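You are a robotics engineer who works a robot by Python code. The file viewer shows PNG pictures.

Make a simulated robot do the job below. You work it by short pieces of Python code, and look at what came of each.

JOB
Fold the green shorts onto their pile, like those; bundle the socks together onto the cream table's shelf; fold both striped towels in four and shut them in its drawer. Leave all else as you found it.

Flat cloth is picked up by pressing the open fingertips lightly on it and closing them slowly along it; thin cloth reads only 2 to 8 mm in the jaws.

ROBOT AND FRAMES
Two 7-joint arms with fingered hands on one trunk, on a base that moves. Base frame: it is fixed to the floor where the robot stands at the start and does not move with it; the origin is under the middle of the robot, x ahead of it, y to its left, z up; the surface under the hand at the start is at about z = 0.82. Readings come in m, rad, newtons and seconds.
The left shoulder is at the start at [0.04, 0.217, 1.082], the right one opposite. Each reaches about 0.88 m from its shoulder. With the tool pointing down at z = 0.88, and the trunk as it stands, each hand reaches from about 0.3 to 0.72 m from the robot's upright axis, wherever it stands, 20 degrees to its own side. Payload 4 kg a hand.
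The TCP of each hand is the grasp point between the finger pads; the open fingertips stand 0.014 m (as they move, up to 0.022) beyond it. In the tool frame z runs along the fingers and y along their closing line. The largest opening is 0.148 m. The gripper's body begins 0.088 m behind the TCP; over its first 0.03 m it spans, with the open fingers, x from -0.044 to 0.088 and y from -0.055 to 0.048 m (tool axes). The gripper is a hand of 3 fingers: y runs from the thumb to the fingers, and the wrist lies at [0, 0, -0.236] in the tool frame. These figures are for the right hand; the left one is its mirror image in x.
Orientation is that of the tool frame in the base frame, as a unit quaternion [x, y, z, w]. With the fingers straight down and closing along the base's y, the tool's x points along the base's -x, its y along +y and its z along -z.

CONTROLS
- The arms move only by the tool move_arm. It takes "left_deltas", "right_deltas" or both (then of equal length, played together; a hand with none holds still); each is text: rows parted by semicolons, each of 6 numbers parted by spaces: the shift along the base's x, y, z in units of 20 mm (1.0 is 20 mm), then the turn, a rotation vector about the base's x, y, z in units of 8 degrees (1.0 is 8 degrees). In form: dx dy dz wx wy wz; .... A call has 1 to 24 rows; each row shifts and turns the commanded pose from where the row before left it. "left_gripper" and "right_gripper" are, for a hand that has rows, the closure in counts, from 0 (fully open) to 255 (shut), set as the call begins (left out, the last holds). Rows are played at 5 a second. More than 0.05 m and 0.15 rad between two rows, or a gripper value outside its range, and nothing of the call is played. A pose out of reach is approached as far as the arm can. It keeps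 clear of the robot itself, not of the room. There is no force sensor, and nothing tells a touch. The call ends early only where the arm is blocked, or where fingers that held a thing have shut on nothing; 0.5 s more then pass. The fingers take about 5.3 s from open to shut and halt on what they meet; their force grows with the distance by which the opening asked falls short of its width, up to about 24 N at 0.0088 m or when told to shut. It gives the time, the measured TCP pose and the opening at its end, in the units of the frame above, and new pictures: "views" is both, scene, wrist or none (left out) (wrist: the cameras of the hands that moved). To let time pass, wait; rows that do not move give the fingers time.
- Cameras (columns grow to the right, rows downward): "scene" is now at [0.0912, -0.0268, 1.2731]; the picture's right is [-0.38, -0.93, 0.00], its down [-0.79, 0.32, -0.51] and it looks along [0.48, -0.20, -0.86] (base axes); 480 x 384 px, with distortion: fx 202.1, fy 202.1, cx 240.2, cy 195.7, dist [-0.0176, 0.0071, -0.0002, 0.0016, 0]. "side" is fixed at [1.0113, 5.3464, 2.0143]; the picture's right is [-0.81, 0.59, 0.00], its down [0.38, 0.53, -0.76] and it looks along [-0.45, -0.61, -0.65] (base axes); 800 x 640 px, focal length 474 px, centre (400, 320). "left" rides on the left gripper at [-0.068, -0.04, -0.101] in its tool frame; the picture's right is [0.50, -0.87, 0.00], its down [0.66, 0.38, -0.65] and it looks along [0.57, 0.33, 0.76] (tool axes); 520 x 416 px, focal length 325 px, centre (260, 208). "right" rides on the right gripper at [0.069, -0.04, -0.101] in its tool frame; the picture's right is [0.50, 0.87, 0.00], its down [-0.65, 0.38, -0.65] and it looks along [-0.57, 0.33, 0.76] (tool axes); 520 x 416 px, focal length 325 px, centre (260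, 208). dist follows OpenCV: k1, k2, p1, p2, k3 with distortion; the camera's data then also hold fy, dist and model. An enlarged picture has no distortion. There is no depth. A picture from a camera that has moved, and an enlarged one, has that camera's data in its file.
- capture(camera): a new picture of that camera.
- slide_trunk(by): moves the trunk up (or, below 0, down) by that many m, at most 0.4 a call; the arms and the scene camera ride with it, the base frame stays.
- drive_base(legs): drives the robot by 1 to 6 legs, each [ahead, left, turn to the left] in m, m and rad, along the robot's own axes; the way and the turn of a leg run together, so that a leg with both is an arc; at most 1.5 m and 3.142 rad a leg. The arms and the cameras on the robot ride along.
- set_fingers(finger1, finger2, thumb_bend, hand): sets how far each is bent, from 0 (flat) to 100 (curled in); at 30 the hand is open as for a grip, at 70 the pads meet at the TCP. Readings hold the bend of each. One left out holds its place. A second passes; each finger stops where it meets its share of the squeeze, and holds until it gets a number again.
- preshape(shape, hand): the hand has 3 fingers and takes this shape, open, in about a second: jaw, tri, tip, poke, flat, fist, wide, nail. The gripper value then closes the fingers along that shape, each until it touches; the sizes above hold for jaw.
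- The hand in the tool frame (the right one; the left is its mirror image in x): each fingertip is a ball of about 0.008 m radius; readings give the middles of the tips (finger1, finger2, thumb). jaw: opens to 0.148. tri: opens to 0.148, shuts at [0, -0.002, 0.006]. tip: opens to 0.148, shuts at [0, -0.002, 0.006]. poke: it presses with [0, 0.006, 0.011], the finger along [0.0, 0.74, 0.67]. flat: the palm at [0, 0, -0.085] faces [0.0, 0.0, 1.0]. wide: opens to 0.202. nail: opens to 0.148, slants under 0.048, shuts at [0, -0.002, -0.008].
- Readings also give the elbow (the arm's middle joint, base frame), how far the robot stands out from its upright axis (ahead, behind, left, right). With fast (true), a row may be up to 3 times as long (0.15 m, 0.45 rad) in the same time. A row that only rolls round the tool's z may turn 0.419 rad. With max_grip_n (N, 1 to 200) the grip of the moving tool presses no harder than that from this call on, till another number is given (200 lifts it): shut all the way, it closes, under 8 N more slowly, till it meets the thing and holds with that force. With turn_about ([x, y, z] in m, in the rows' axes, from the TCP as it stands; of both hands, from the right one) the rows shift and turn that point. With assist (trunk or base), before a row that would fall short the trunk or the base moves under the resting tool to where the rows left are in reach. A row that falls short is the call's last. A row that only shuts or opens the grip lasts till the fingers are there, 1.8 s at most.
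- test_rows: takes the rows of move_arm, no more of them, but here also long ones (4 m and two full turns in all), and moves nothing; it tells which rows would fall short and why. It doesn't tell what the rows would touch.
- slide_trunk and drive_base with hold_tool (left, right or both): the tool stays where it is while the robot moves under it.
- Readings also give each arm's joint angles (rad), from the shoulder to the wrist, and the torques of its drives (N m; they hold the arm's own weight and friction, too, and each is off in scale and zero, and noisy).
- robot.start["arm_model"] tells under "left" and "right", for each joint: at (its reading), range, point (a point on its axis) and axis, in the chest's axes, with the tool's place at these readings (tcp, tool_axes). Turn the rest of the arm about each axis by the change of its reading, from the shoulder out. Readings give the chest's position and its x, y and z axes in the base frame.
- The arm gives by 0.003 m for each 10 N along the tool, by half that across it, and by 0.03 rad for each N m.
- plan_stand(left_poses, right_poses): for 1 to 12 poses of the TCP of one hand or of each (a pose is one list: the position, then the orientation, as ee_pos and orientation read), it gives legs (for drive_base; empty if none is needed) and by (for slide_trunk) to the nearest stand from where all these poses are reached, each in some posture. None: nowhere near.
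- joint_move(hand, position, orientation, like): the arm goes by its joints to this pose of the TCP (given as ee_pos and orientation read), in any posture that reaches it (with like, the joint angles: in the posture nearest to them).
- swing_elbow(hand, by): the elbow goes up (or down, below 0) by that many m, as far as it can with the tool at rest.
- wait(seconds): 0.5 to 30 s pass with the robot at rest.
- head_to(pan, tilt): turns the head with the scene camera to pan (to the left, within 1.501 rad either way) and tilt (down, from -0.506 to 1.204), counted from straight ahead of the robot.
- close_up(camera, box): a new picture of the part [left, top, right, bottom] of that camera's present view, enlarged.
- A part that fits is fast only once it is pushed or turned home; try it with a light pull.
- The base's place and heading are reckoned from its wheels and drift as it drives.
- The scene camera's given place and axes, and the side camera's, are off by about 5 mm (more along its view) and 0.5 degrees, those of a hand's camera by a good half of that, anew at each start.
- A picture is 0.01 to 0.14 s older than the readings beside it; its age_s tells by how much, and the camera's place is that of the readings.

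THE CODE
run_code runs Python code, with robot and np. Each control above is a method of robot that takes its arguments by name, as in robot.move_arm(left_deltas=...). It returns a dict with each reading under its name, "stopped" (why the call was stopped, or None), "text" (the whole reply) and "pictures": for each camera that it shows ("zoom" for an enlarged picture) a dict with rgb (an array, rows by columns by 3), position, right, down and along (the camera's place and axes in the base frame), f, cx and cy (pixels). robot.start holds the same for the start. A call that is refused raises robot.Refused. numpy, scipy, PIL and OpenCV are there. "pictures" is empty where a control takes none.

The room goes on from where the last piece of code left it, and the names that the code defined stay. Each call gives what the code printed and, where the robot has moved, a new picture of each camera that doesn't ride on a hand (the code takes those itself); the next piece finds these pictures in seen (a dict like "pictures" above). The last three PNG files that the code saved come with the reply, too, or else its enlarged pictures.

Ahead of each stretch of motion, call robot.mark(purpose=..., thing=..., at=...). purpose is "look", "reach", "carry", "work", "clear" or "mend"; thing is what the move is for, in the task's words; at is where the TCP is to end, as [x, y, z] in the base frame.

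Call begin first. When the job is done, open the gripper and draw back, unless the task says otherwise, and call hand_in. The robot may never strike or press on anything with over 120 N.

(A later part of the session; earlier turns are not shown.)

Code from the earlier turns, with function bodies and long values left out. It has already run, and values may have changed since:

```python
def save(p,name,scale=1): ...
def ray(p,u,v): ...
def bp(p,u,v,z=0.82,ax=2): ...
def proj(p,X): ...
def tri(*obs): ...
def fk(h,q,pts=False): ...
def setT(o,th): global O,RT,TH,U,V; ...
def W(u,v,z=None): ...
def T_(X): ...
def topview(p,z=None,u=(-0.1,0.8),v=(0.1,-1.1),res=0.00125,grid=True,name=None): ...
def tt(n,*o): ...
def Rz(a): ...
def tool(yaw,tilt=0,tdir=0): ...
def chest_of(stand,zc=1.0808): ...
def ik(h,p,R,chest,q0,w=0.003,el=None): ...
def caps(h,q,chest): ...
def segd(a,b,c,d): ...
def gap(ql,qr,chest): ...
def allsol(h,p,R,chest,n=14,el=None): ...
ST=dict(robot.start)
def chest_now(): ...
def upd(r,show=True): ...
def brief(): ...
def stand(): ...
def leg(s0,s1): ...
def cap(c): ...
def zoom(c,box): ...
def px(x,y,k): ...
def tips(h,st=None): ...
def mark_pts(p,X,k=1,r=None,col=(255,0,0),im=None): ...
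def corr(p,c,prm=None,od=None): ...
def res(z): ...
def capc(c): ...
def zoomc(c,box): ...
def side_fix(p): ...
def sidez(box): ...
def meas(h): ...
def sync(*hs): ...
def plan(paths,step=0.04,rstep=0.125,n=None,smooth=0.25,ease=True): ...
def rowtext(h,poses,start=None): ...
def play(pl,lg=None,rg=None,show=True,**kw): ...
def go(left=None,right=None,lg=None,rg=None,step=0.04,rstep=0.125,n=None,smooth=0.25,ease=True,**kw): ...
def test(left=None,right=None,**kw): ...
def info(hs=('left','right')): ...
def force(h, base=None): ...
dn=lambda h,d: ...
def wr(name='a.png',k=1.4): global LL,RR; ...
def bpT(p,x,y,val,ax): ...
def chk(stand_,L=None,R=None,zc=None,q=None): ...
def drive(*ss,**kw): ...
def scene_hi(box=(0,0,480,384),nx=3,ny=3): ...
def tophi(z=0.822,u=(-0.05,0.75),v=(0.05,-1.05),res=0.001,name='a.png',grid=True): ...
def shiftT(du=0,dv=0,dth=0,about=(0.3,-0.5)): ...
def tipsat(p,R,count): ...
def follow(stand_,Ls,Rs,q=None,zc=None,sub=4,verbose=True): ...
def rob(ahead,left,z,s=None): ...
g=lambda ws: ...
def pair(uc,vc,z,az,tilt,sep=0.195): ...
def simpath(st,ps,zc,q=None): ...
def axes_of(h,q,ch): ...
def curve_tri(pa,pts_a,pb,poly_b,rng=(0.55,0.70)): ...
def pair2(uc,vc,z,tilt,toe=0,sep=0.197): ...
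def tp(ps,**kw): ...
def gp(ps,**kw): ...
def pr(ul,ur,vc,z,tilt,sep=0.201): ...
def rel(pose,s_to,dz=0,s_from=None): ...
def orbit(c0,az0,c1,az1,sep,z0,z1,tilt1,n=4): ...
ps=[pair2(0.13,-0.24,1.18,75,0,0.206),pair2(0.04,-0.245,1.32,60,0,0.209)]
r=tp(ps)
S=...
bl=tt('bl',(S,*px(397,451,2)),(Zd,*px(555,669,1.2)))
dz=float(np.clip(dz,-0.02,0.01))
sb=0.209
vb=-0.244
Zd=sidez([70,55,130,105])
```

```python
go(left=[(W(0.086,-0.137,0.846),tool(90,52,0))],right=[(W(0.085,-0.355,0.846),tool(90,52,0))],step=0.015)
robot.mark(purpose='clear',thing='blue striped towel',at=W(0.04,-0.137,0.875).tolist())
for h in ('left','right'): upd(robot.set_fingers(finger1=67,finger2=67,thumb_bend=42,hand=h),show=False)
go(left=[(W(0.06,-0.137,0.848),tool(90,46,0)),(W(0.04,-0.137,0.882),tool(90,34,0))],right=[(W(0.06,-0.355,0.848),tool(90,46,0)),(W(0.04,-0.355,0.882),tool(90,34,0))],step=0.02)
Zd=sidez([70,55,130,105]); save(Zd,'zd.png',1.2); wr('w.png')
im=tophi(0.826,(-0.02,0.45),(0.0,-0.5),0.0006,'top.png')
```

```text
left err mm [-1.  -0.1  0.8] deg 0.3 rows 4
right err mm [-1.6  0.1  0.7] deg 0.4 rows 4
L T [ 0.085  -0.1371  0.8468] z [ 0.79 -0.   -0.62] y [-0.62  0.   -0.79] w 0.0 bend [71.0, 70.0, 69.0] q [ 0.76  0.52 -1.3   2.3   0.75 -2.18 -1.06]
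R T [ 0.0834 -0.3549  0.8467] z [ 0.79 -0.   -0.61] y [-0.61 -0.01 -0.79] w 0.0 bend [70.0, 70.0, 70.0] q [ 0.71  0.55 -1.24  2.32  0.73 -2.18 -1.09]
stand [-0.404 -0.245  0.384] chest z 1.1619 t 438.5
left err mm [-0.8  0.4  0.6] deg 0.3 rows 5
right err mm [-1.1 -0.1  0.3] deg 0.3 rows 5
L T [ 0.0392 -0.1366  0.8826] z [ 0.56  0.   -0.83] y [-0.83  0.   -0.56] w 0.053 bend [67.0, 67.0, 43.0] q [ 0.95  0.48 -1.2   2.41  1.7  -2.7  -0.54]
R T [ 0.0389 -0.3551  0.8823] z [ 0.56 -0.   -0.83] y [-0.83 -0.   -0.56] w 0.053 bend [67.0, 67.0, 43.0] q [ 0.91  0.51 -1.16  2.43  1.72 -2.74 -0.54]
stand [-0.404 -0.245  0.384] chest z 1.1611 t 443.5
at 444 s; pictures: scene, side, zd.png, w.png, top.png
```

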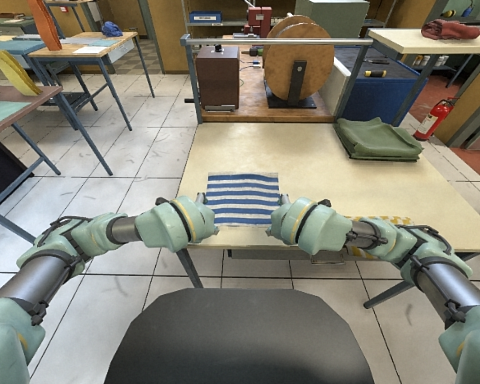

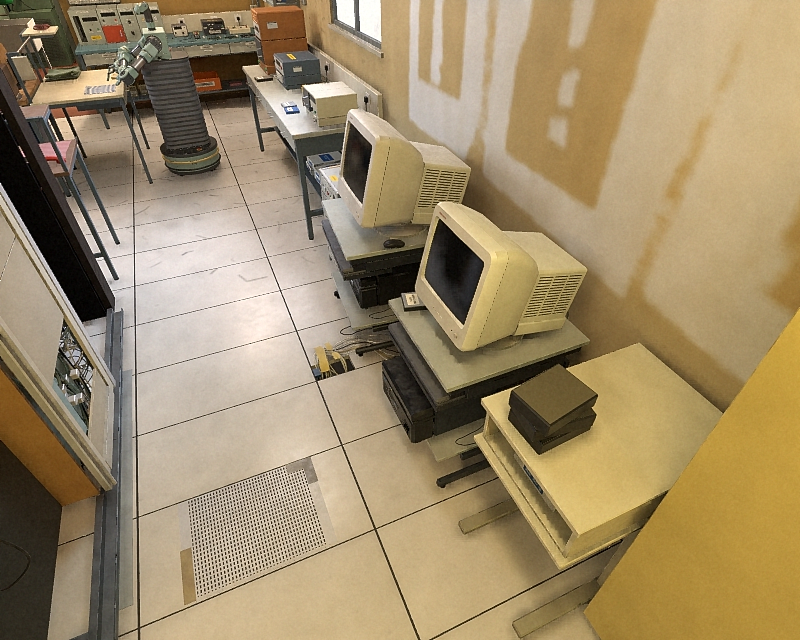

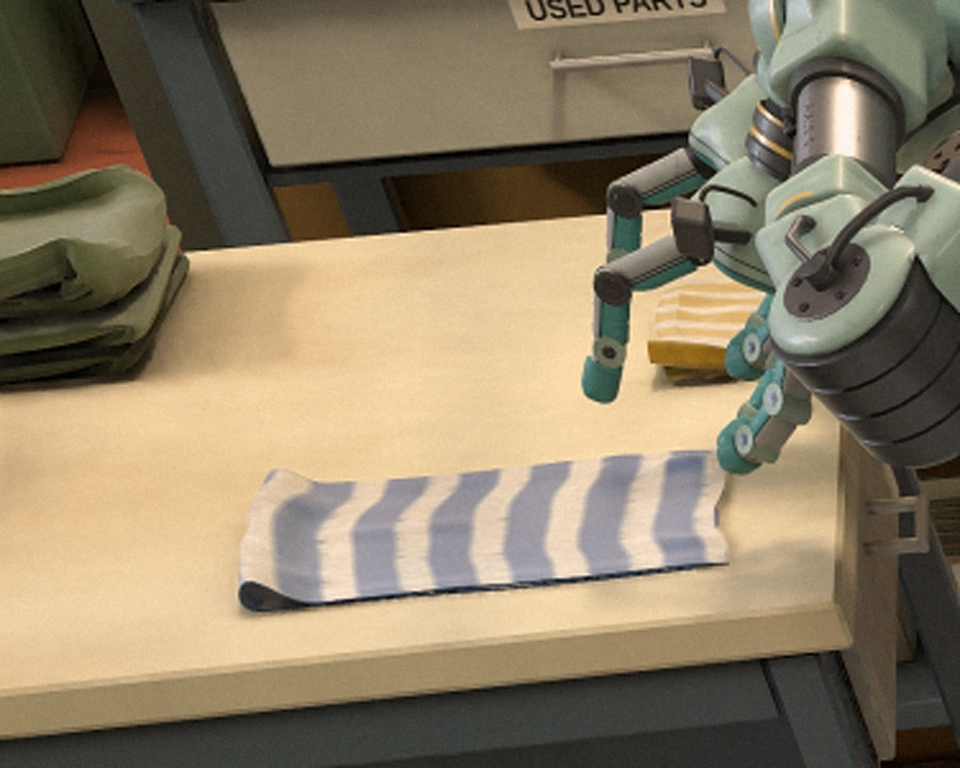

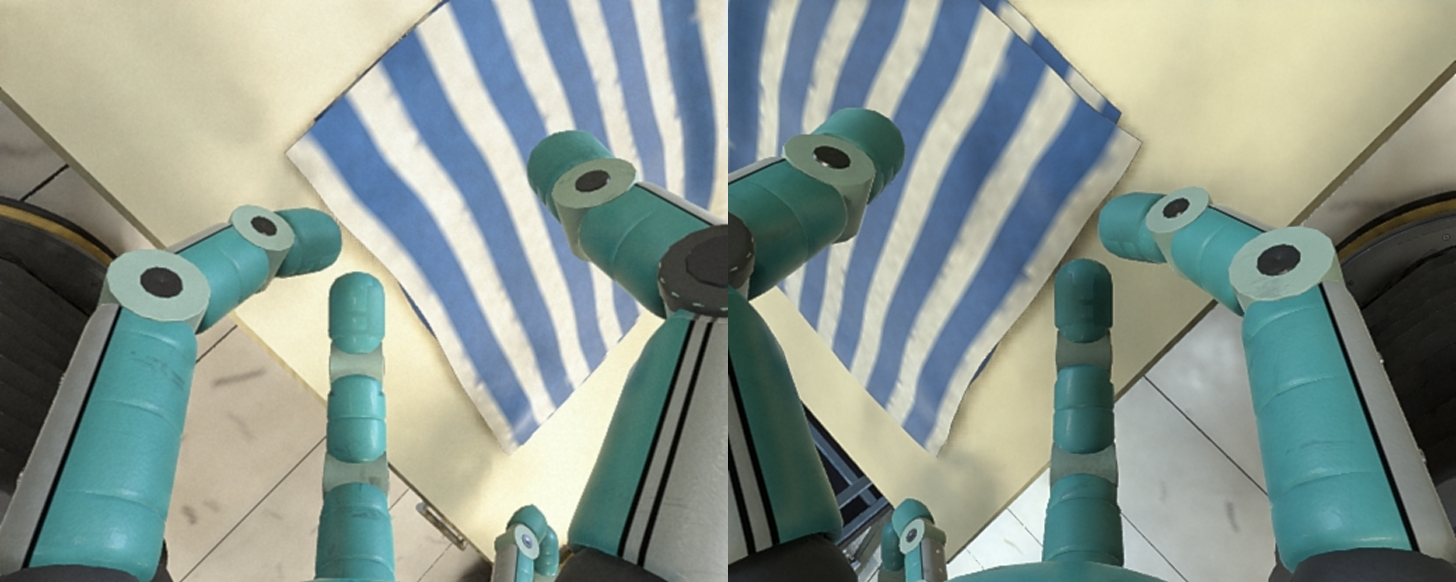

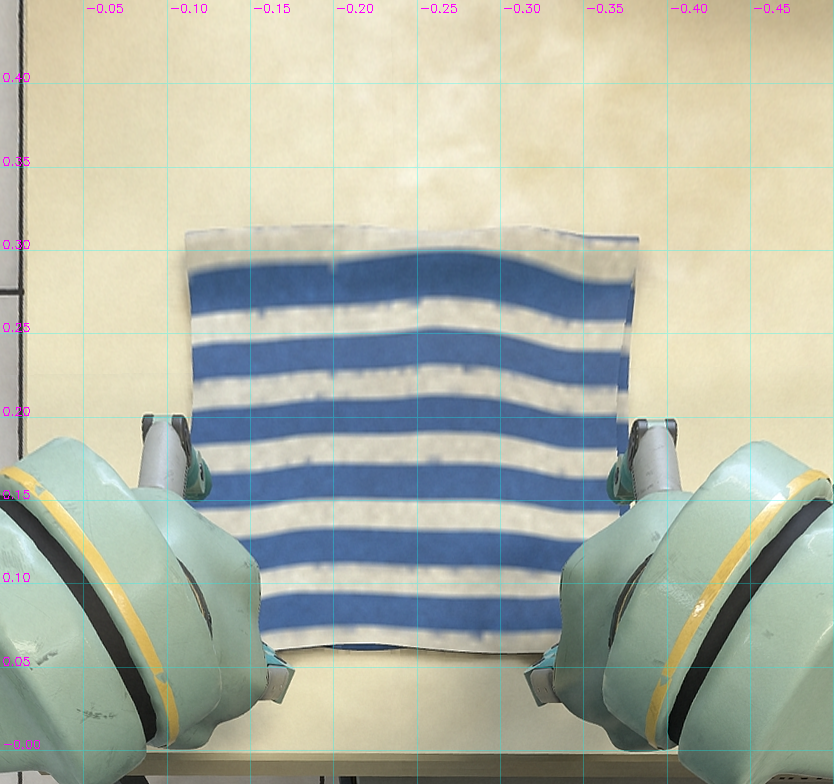

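```python
SP=(-0.32,-0.195,-20)
R0=tool(0,-2.0,-90)
PL=(W(0.269,-0.219,0.89),R0); PR=(W(0.103,-0.219,0.89),R0)
a,b=rel(PL,SP,0.09),rel(PR,SP,0.09); print(T_(a[0]),T_(b[0]))
Lp=[(W(0.085,-0.12,0.935),tool(70,20,0)),a]; Rp=[(W(0.02,-0.30,0.935),tool(70,20,0)),b]
r=test(left=Lp,right=Rp)
if 'every row is in reach' in r['text']:
    robot.mark(purpose='reach',thing='blue striped towel',at=W(0.269,-0.219,0.832).tolist())
    go(left=Lp,right=Rp)
    drive(SP)
    upd(robot.slide_trunk(by=-0.09)); sync()
    wr('w.png'); im=tophi(0.825,(-0.02,0.45),(0.0,-0.5),0.0006,'top.png')
```

```text
[ 0.1569 -0.0622  0.98  ] [ 0.0013 -0.12    0.98  ]
12 rows: every row is in reach
left fingertips at the last pose, as now bent (base frame): [[0.531, 0.293, 0.974], [0.507, 0.29, 0.974], [0.528, 0.225, 0.972]]
right fingertips at the last pose, as now bent (base frame): [[0.343, 0.268, 0.974], [0.366, 0.27, 0.974], [0.363, 0.203, 0.972]]
left err mm [-0.9  0.3  0.4] deg 0.2 rows 12
right err mm [-1.2  0.  -0.4] deg 0.2 rows 12
L T [ 0.1559 -0.0619  0.9804] z [-0.01  0.03 -1.  ] y [-0.35  0.94  0.03] w 0.053 bend [67.0, 67.0, 43.0] q [ 1.46  0.49 -1.18  1.48  2.39 -2.49 -2.45]
R T [ 0.0001 -0.12    0.9796] z [-0.01  0.03 -1.  ] y [-0.35  0.94  0.03] w 0.053 bend [67.0, 67.0, 43.0] q [ 1.61 -0.06 -1.43  1.63  2.31 -2.06  0.47]
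stand [-0.404 -0.245  0.384] chest z 1.1612 t 447.2
L T [ 0.2664 -0.2203  0.9801] z [ 0.    0.03 -1.  ] y [-0.    1.    0.03] w 0.053 bend [67.0, 67.0, 43.0] q [ 1.45  0.49 -1.18  1.48  2.39 -2.49 -2.45]
R T [ 0.1    -0.22    0.9798] z [-0.    0.03 -1.  ] y [-0.    1.    0.03] w 0.053 bend [67.0, 67.0, 43.0] q [ 1.61 -0.06 -1.43  1.63  2.32 -2.06  0.47]
stand [ -0.32   -0.198 -19.956] chest z 1.1612 t 449.5
L T [ 0.2664 -0.2204  0.8916] z [ 0.    0.03 -1.  ] y [-0.    1.    0.03] w 0.053 bend [67.0, 67.0, 43.0] q [ 1.46  0.49 -1.18  1.48  2.4  -2.49 -2.45]
R T [ 0.0997 -0.22    0.8919] z [-0.    0.03 -1.  ] y [0.   1.   0.03] w 0.053 bend [67.0, 67.0, 43.0] q [ 1.61 -0.06 -1.43  1.63  2.32 -2.06  0.47]
stand [ -0.32   -0.197 -19.956] chest z 1.071 t 451.3
at 451 s; pictures: scene, side, w.png, top.png
```

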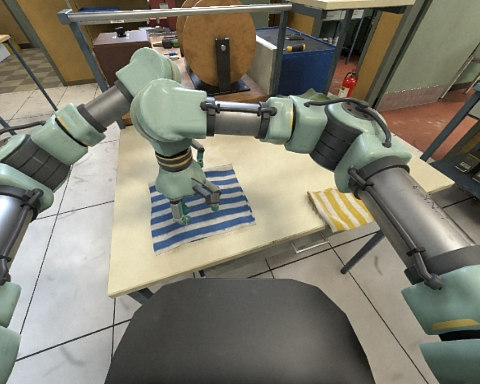

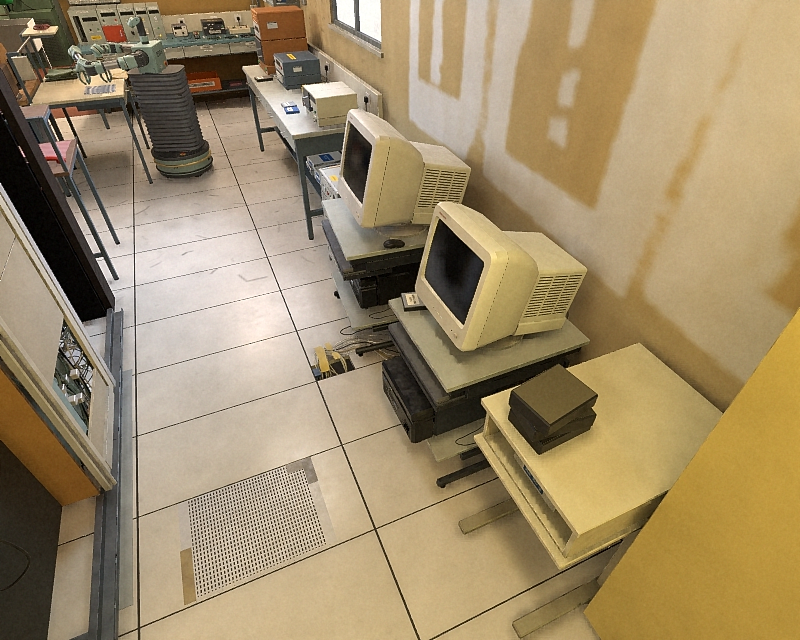

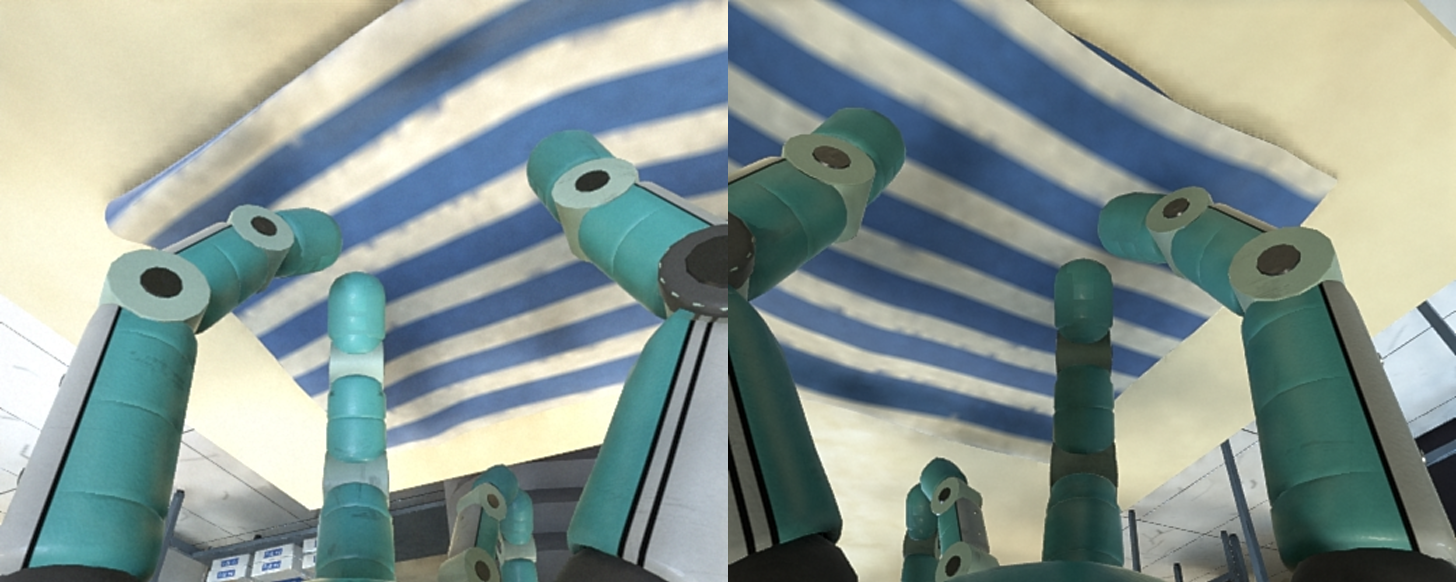

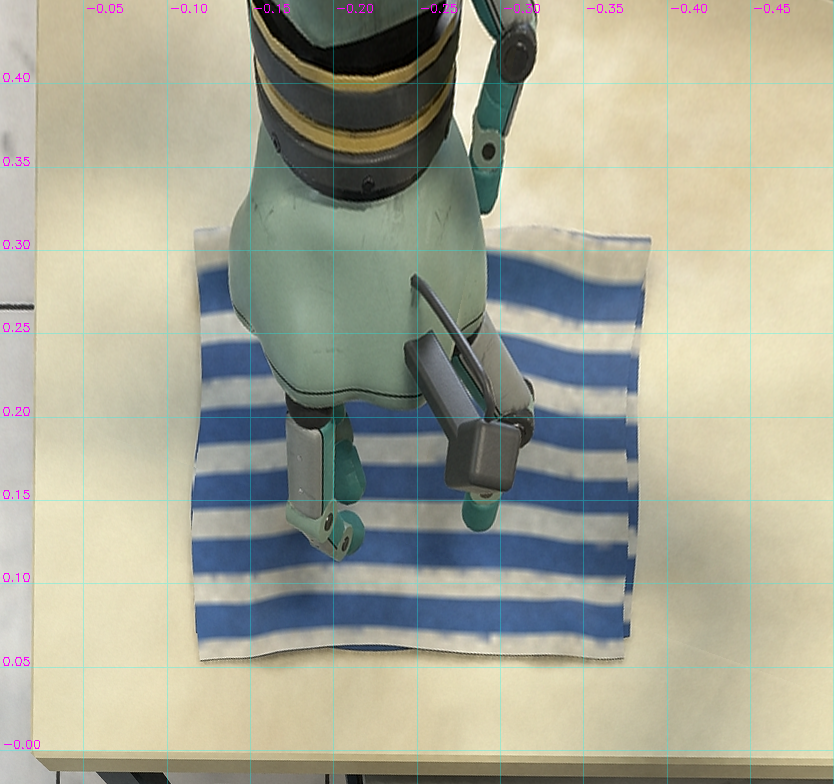

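```python
R0=tool(-1.5,-2.0,-90)
go(left=[(W(0.266,-0.2245,0.832),R0)],right=[(W(0.101,-0.219,0.832),R0)],step=0.02)
info()
robot.mark(purpose='work',thing='blue striped towel',at=W(0.266,-0.2245,0.836).tolist())
for h in ('right','left'): upd(robot.set_fingers(thumb_bend=57,hand=h),show=False)
info(); wr('w.png'); im=tophi(0.825,(-0.02,0.45),(0.0,-0.5),0.0006,'top.png')
```

```text
left err mm [-0.   0.5  4.3] deg 0.6 rows 4
right err mm [0.2 0.1 4.6] deg 0.5 rows 4
L T [ 0.266  -0.224   0.8363] z [ 0.    0.02 -1.  ] y [0.02 1.   0.02] w 0.0524 bend [67.0, 67.0, 43.0] q [ 1.31  0.47 -1.1   1.48  2.22 -2.45 -2.54]
R T [ 0.1012 -0.2189  0.8366] z [ 0.    0.03 -1.  ] y [0.02 1.   0.03] w 0.053 bend [67.0, 67.0, 43.0] q [ 1.5  -0.06 -1.48  1.63  2.18 -2.02  0.46]
stand [ -0.32   -0.197 -19.956] chest z 1.0713 t 452.6
left tips [[0.2769, -0.2171, 0.8311], [0.2548, -0.2164, 0.8305], [0.2634, -0.2838, 0.8285]] tq [17.18, 0.87, 2.83, 0.39, -0.08, 0.22, 0.02] loc [[-0.0108, 0.007, 0.0054], [0.0113, 0.0072, 0.006], [0.0012, -0.06, 0.0063]]
right tips [[0.0897, -0.2118, 0.83], [0.1134, -0.2132, 0.8311], [0.1002, -0.2808, 0.829]] tq [12.7, -1.87, 2.39, -1.07, 0.29, 0.23, 0.13] loc [[0.0117, 0.0067, 0.0068], [-0.012, 0.0059, 0.0057], [-0.0004, -0.062, 0.006]]
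left tips [[0.2766, -0.2199, 0.8309], [0.2545, -0.2191, 0.8303], [0.2645, -0.2616, 0.8295]] tq [18.17, 3.64, 1.81, -0.98, -0.11, -0.52, 0.04] loc [[-0.0108, 0.007, 0.0054], [0.0113, 0.0072, 0.006], [0.0002, -0.0351, 0.0061]]
right tips [[0.0899, -0.213, 0.83], [0.1119, -0.2129, 0.8304], [0.1, -0.2557, 0.8304]] tq [11.7, -2.02, 3.0, -0.58, -0.01, 0.47, 0.09] loc [[0.0117, 0.0067, 0.0068], [-0.0103, 0.0073, 0.0064], [0.0005, -0.0357, 0.0052]]
at 455 s; pictures: scene, side, w.png, top.png
```

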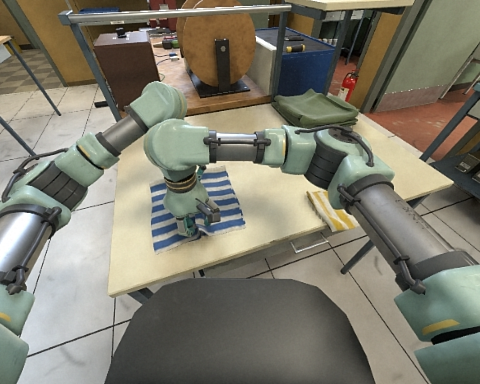

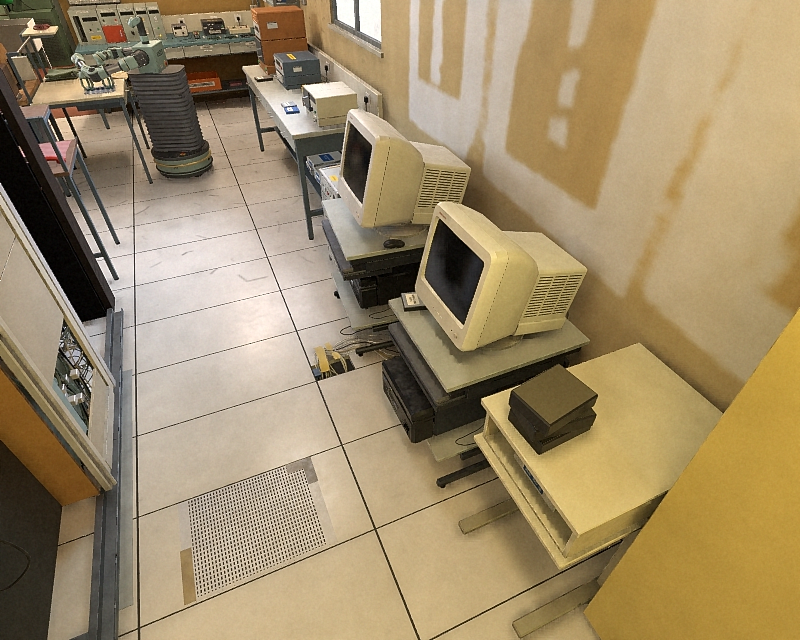

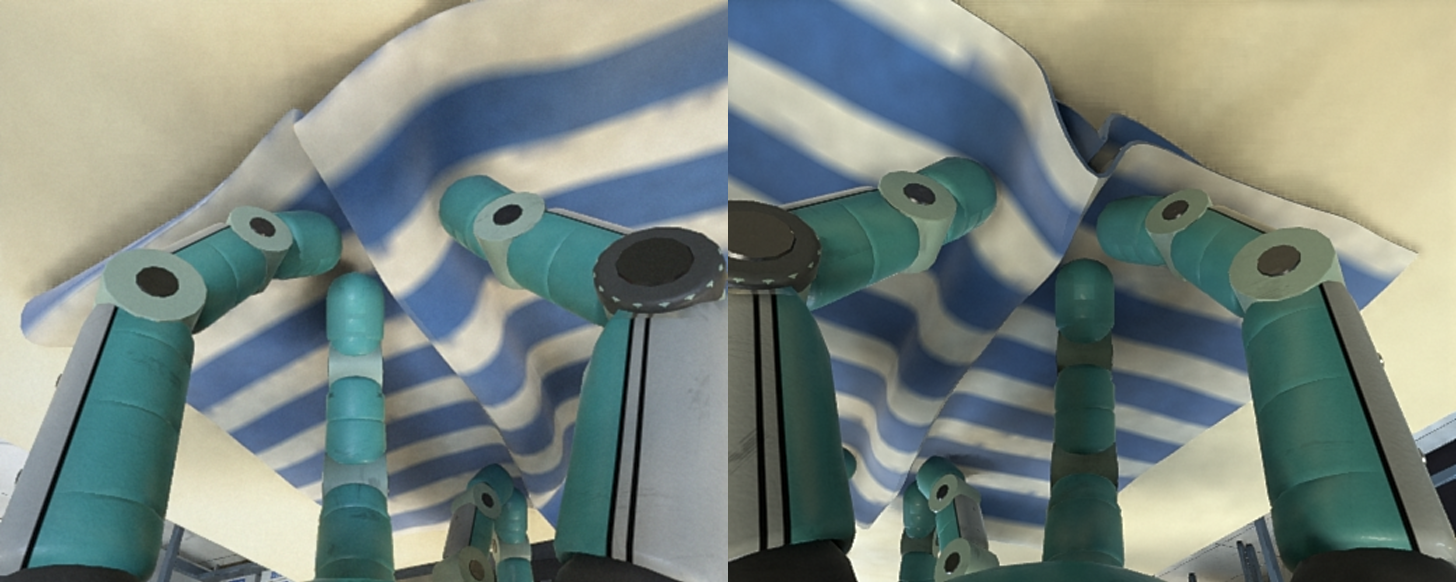

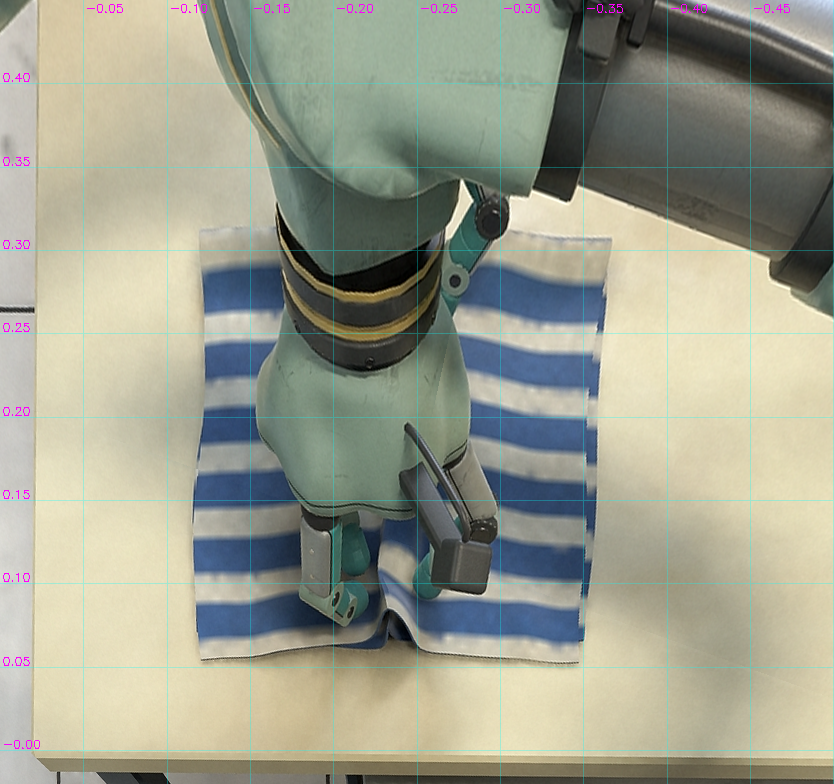

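```python
for h in ('left','right'): upd(robot.set_fingers(thumb_bend=72,hand=h),show=False)
go(left=[(W(0.266,-0.2245,0.834),None)],right=[(W(0.101,-0.219,0.834),None)],lg=255,rg=255,n=3)
im=tophi(0.825,(-0.02,0.45),(0.0,-0.5),0.0006,'top.png')
wl,wr_=[v for k,v in ST.items() if 'opening' in k or 'width' in k][:2] if False else (None,None)
robot.mark(purpose='work',thing='blue striped towel',at=W(-0.022,-0.285,0.83).tolist())
gp([((W(0.266,-0.2255,0.965),tool(-1.5,0,0)),(W(0.100,-0.220,0.965),tool(-1.5,0,0)))],step=0.025)
Zd=sidez([60,45,130,105]); save(Zd,'zd.png',1.2); wr('w.png')
```

```text
left err mm [-0.5 -1.6  2.8] deg 0.5 rows 3
right err mm [ 1.2 -0.5  2. ] deg 0.2 rows 3
L T [ 0.2655 -0.2261  0.8368] z [-0.    0.03 -1.  ] y [0.03 1.   0.03] w 0.0061 bend [70.0, 70.0, 69.0] q [ 1.31  0.47 -1.11  1.48  2.23 -2.45 -2.53]
R T [ 0.1022 -0.2195  0.836 ] z [ 0.    0.03 -1.  ] y [0.02 1.   0.03] w 0.0075 bend [71.0, 70.0, 68.0] q [ 1.5  -0.06 -1.48  1.63  2.17 -2.01  0.46]
stand [ -0.32   -0.197 -19.956] chest z 1.071 t 458.6
left err mm [-0.3 -0.  -0.2] deg 0.2 rows 7
right err mm [ 0.7 -0.3 -1.2] deg 0.4 rows 7
L T [ 0.2657 -0.2255  0.9648] z [ 0.  0. -1.] y [0.03 1.   0.  ] w 0.0054 bend [71.0, 71.0, 69.0] q [ 1.65  0.49 -1.27  1.42  2.54 -2.47 -2.49]
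R T [ 0.1007 -0.2203  0.9638] z [-0.    0.01 -1.  ] y [0.03 1.   0.01] w 0.0068 bend [71.0, 70.0, 68.0] q [ 1.78 -0.08 -1.41  1.55  2.51 -2.12  0.49]
stand [ -0.32   -0.197 -19.956] chest z 1.0738 t 460.5
at 462 s; pictures: scene, side, top.png, zd.png, w.png
```

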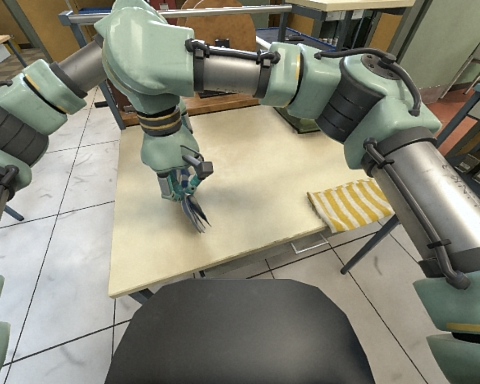

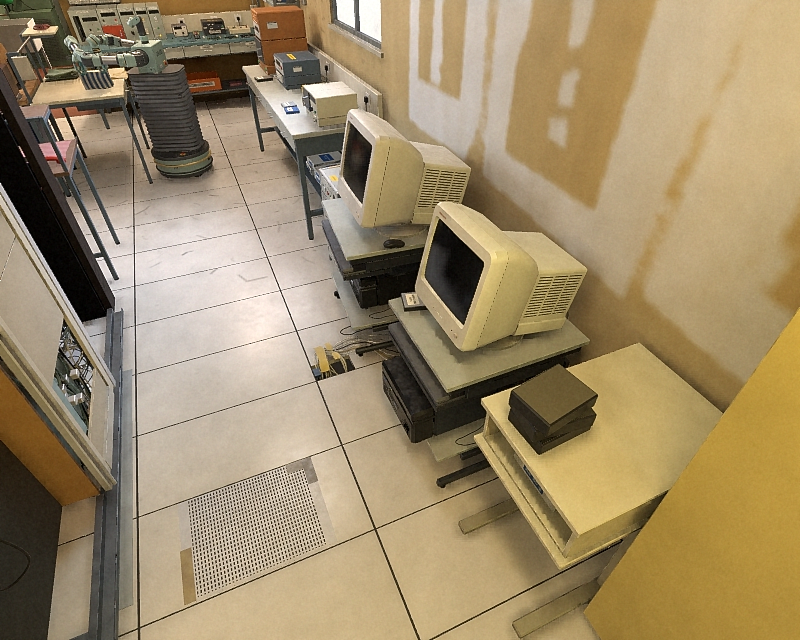

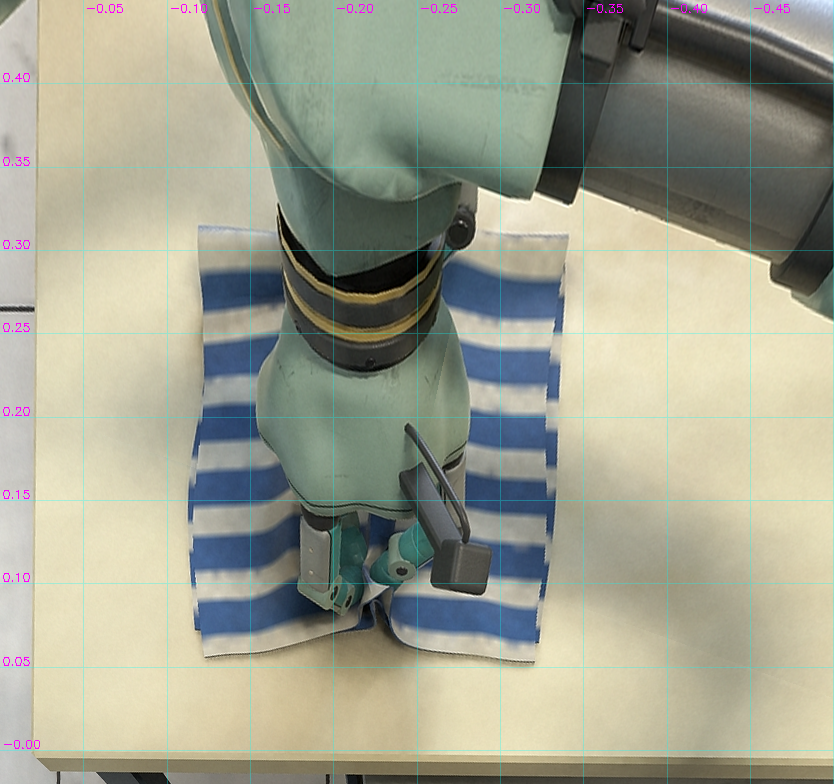

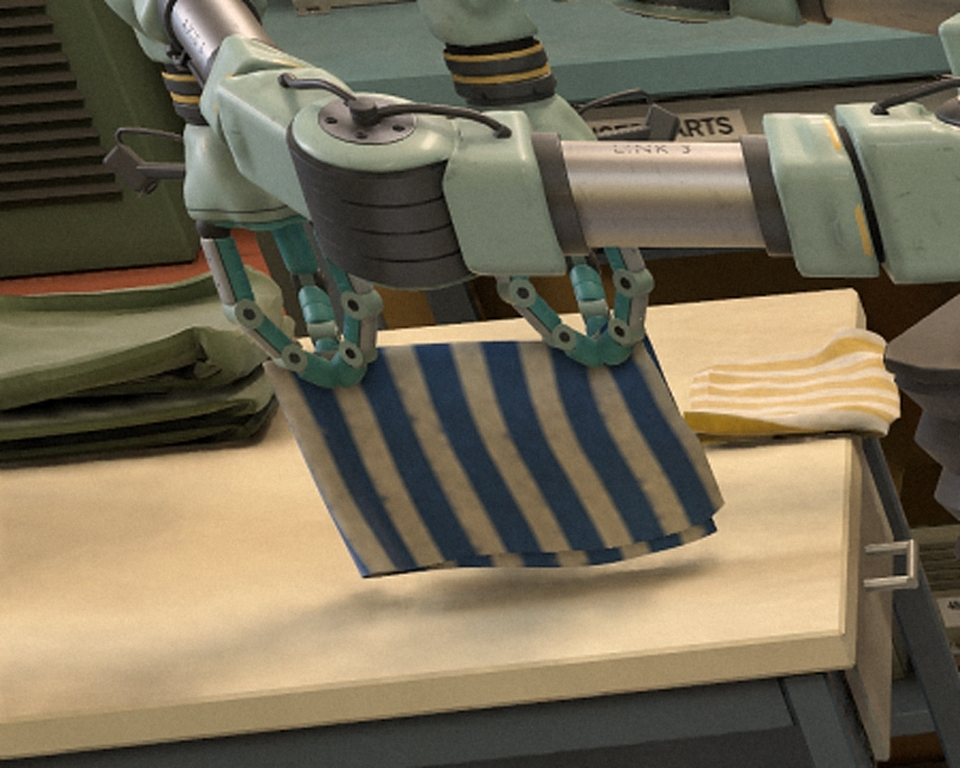

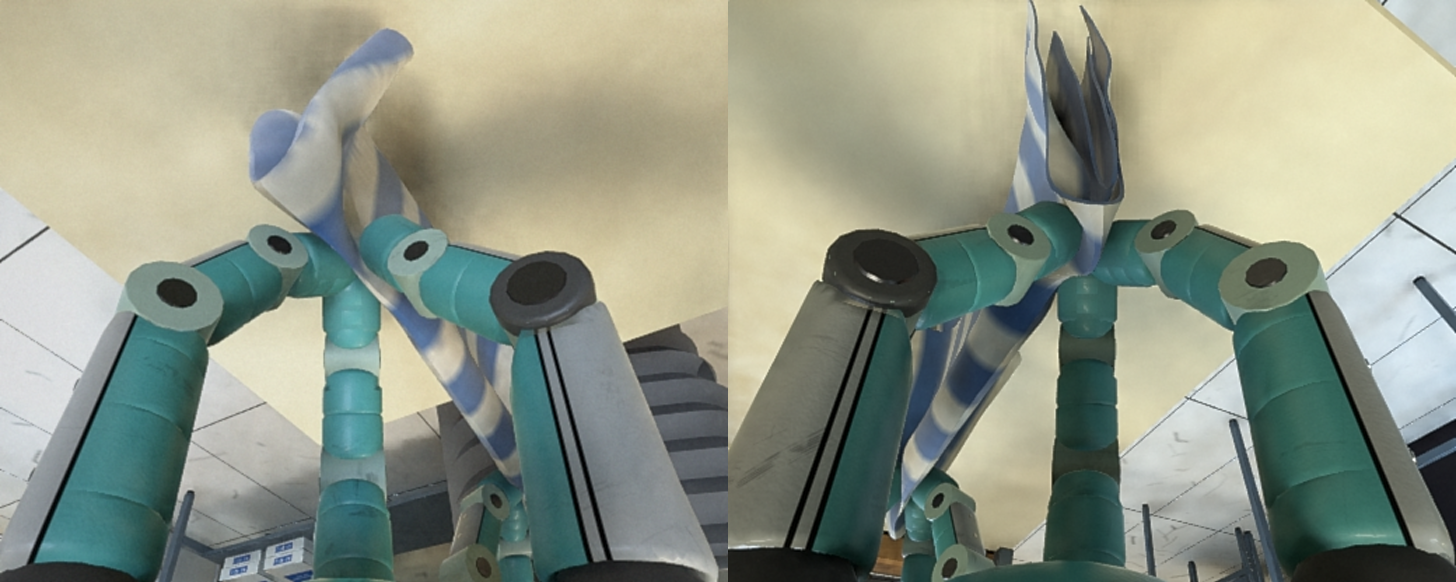

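```python
Sd=capc('side')
print('feet behind',[T_(bp(Sd,x,y,0.0)).round(2)[:2] for x,y in [(262,150),(310,237)]],'top corner',T_(bp(Sd,245,66,0.75)).round(2),T_(bp(Sd,293,136,0.75)).round(2))
SD=(-0.56,-0.50,0); vb=-0.36; sp=0.166
Lf,Rf=pair(0.15,vb,0.968,0,36,sp); a,b=rel(Lf,SD),rel(Rf,SD); c1=(T_(a[0])+T_(b[0]))/2; print(c1)
ps=orbit((0.183,-0.223),-92,c1[:2],stand()[2],sp,0.965,0.968,36)
r=tp(ps)
if 'every row is in reach' in r['text']:
    gp(ps,step=0.03,rstep=0.11)
    drive(SD)
    Zd=sidez([70,45,150,105]); save(Zd,'zd.png',1.2); S=capc('scene'); save(S,'s.png',2)
```

```text
feet behind [array([-1.13, -0.46]), array([-1.14,  1.58])] top corner [-1.17 -0.92  0.75] [-1.15  1.38  0.75]
[ 0.395  -0.3082  0.968 ]
13 rows: every row is in reach
left fingertips at the last pose, as now bent (base frame): [[0.744, 0.066, 0.961], [0.739, 0.057, 0.961], [0.754, 0.054, 0.968]]
right fingertips at the last pose, as now bent (base frame): [[0.648, -0.08, 0.96], [0.656, -0.072, 0.96], [0.662, -0.084, 0.968]]
left err mm [ 0.4  0.2 -1.1] deg 0.3 rows 14
right err mm [ 1.6 -0.8 -2. ] deg 0.3 rows 14
L T [ 0.4237 -0.23    0.9669] z [ 0.55 -0.21 -0.81] y [-0.76  0.28 -0.59] w 0.0054 bend [71.0, 71.0, 69.0] q [ 1.44  0.54 -1.03  1.42  1.53 -1.87 -1.84]
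R T [ 0.3683 -0.387   0.966 ] z [ 0.55 -0.2  -0.81] y [-0.76  0.27 -0.59] w 0.0061 bend [72.0, 70.0, 69.0] q [ 1.52 -0.1  -1.1   0.98  1.34 -1.9  -1.62]
stand [ -0.32   -0.197 -19.956] chest z 1.073 t 465.6
L T [ 0.1527 -0.2745  0.9661] z [ 0.59 -0.   -0.81] y [-0.81  0.   -0.59] w 0.0054 bend [71.0, 71.0, 69.0] q [ 1.44  0.54 -1.04  1.42  1.53 -1.87 -1.84]
R T [ 0.1536 -0.4402  0.9656] z [ 0.59 -0.   -0.81] y [-0.81 -0.   -0.59] w 0.0061 bend [72.0, 70.0, 69.0] q [ 1.52 -0.1  -1.1   0.98  1.34 -1.9  -1.62]
stand [-0.557 -0.491 -0.418] chest z 1.073 t 469.0
at 470 s; pictures: scene, side, zd.png, s.png
```

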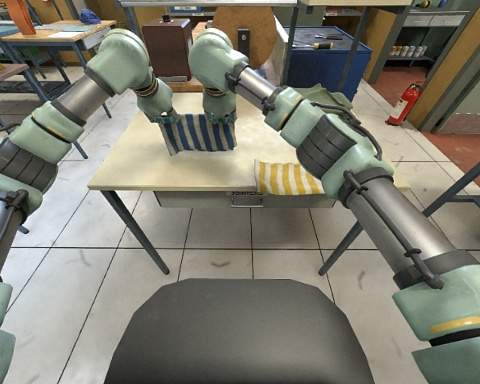

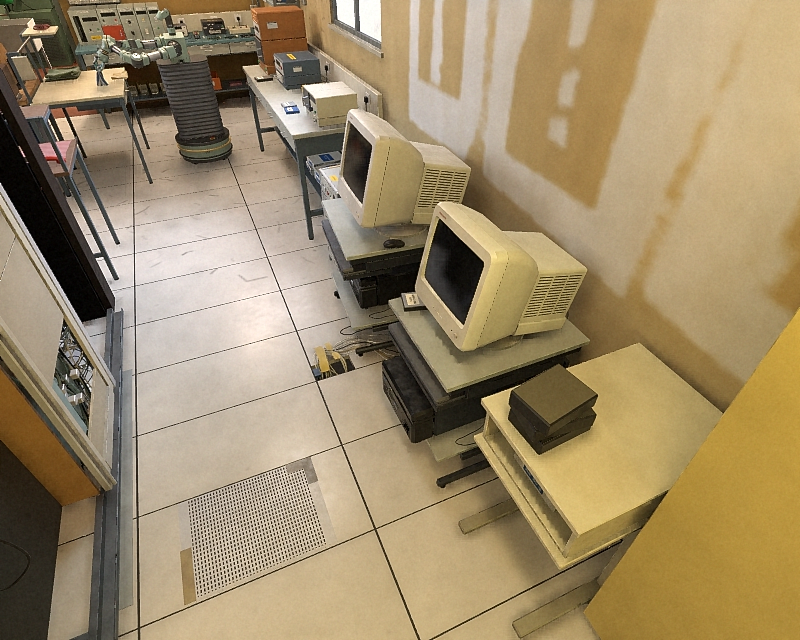

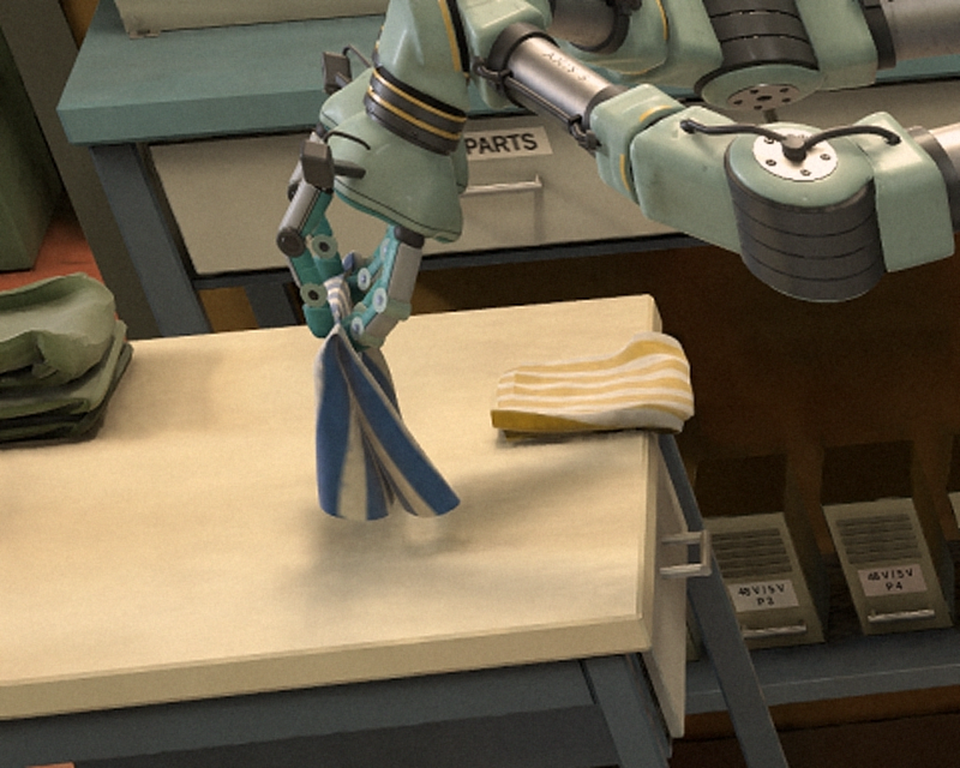

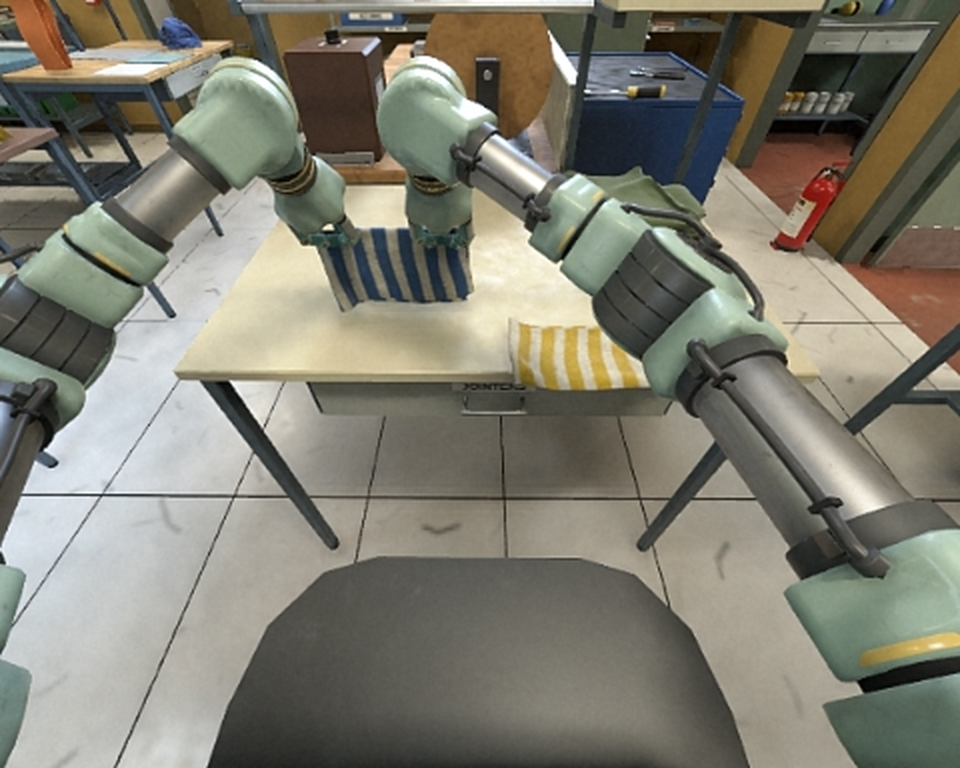

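```python
Zh=zoomc('scene',[212,175,282,225]); save(Zh,'zh.png',2)
print('FL',T_(bp(S,*px(175,372,2),0.82)).round(3),'FR',T_(bp(S,*px(820,374,2),0.82)).round(3))
vb=-0.358; sp=0.167
ps=[pair(0.168,vb,0.935,0,44,sp),pair(0.09,vb,0.902,0,52,sp),pair(0.03,vb,0.865,0,58,sp),pair(0.0,vb,0.847,0,60,sp)]
r=tp(ps)
if 'every row is in reach' in r['text']:
    gp(ps,step=0.018)
    Zd=sidez([85,65,135,105]); save(Zd,'zd.png',1.2)
    im=tophi(0.822,(-0.08,0.25),(-0.15,-0.65),0.0005,'top.png')
```

```text
FL [-0.001 -0.015  0.82 ] FR [-0.003 -1.018  0.82 ]
7 rows: every row is in reach
left fingertips at the last pose, as now bent (base frame): [[0.321, 0.116, 0.841], [0.32, 0.105, 0.841], [0.33, 0.109, 0.853]]
right fingertips at the last pose, as now bent (base frame): [[0.281, -0.053, 0.84], [0.285, -0.044, 0.842], [0.292, -0.054, 0.853]]
left err mm [-1.  -0.8  0.6] deg 0.3 rows 14
right err mm [-0.8 -0.7  0.2] deg 0.2 rows 14
L T [-0.001  -0.2753  0.8476] z [ 0.86 -0.   -0.5 ] y [-0.5  -0.   -0.86] w 0.0054 bend [71.0, 71.0, 69.0] q [ 0.87  0.86 -1.1   2.31  0.72 -1.75 -1.36]
R T [-0.0008 -0.4422  0.8472] z [ 0.87  0.   -0.5 ] y [-0.5   0.   -0.87] w 0.0058 bend [72.0, 70.0, 69.0] q [ 1.06  0.09 -1.38  1.93  0.89 -2.33 -0.89]
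stand [-0.557 -0.491 -0.418] chest z 1.073 t 473.0
at 473 s; pictures: scene, side, zh.png, zd.png, top.png
```

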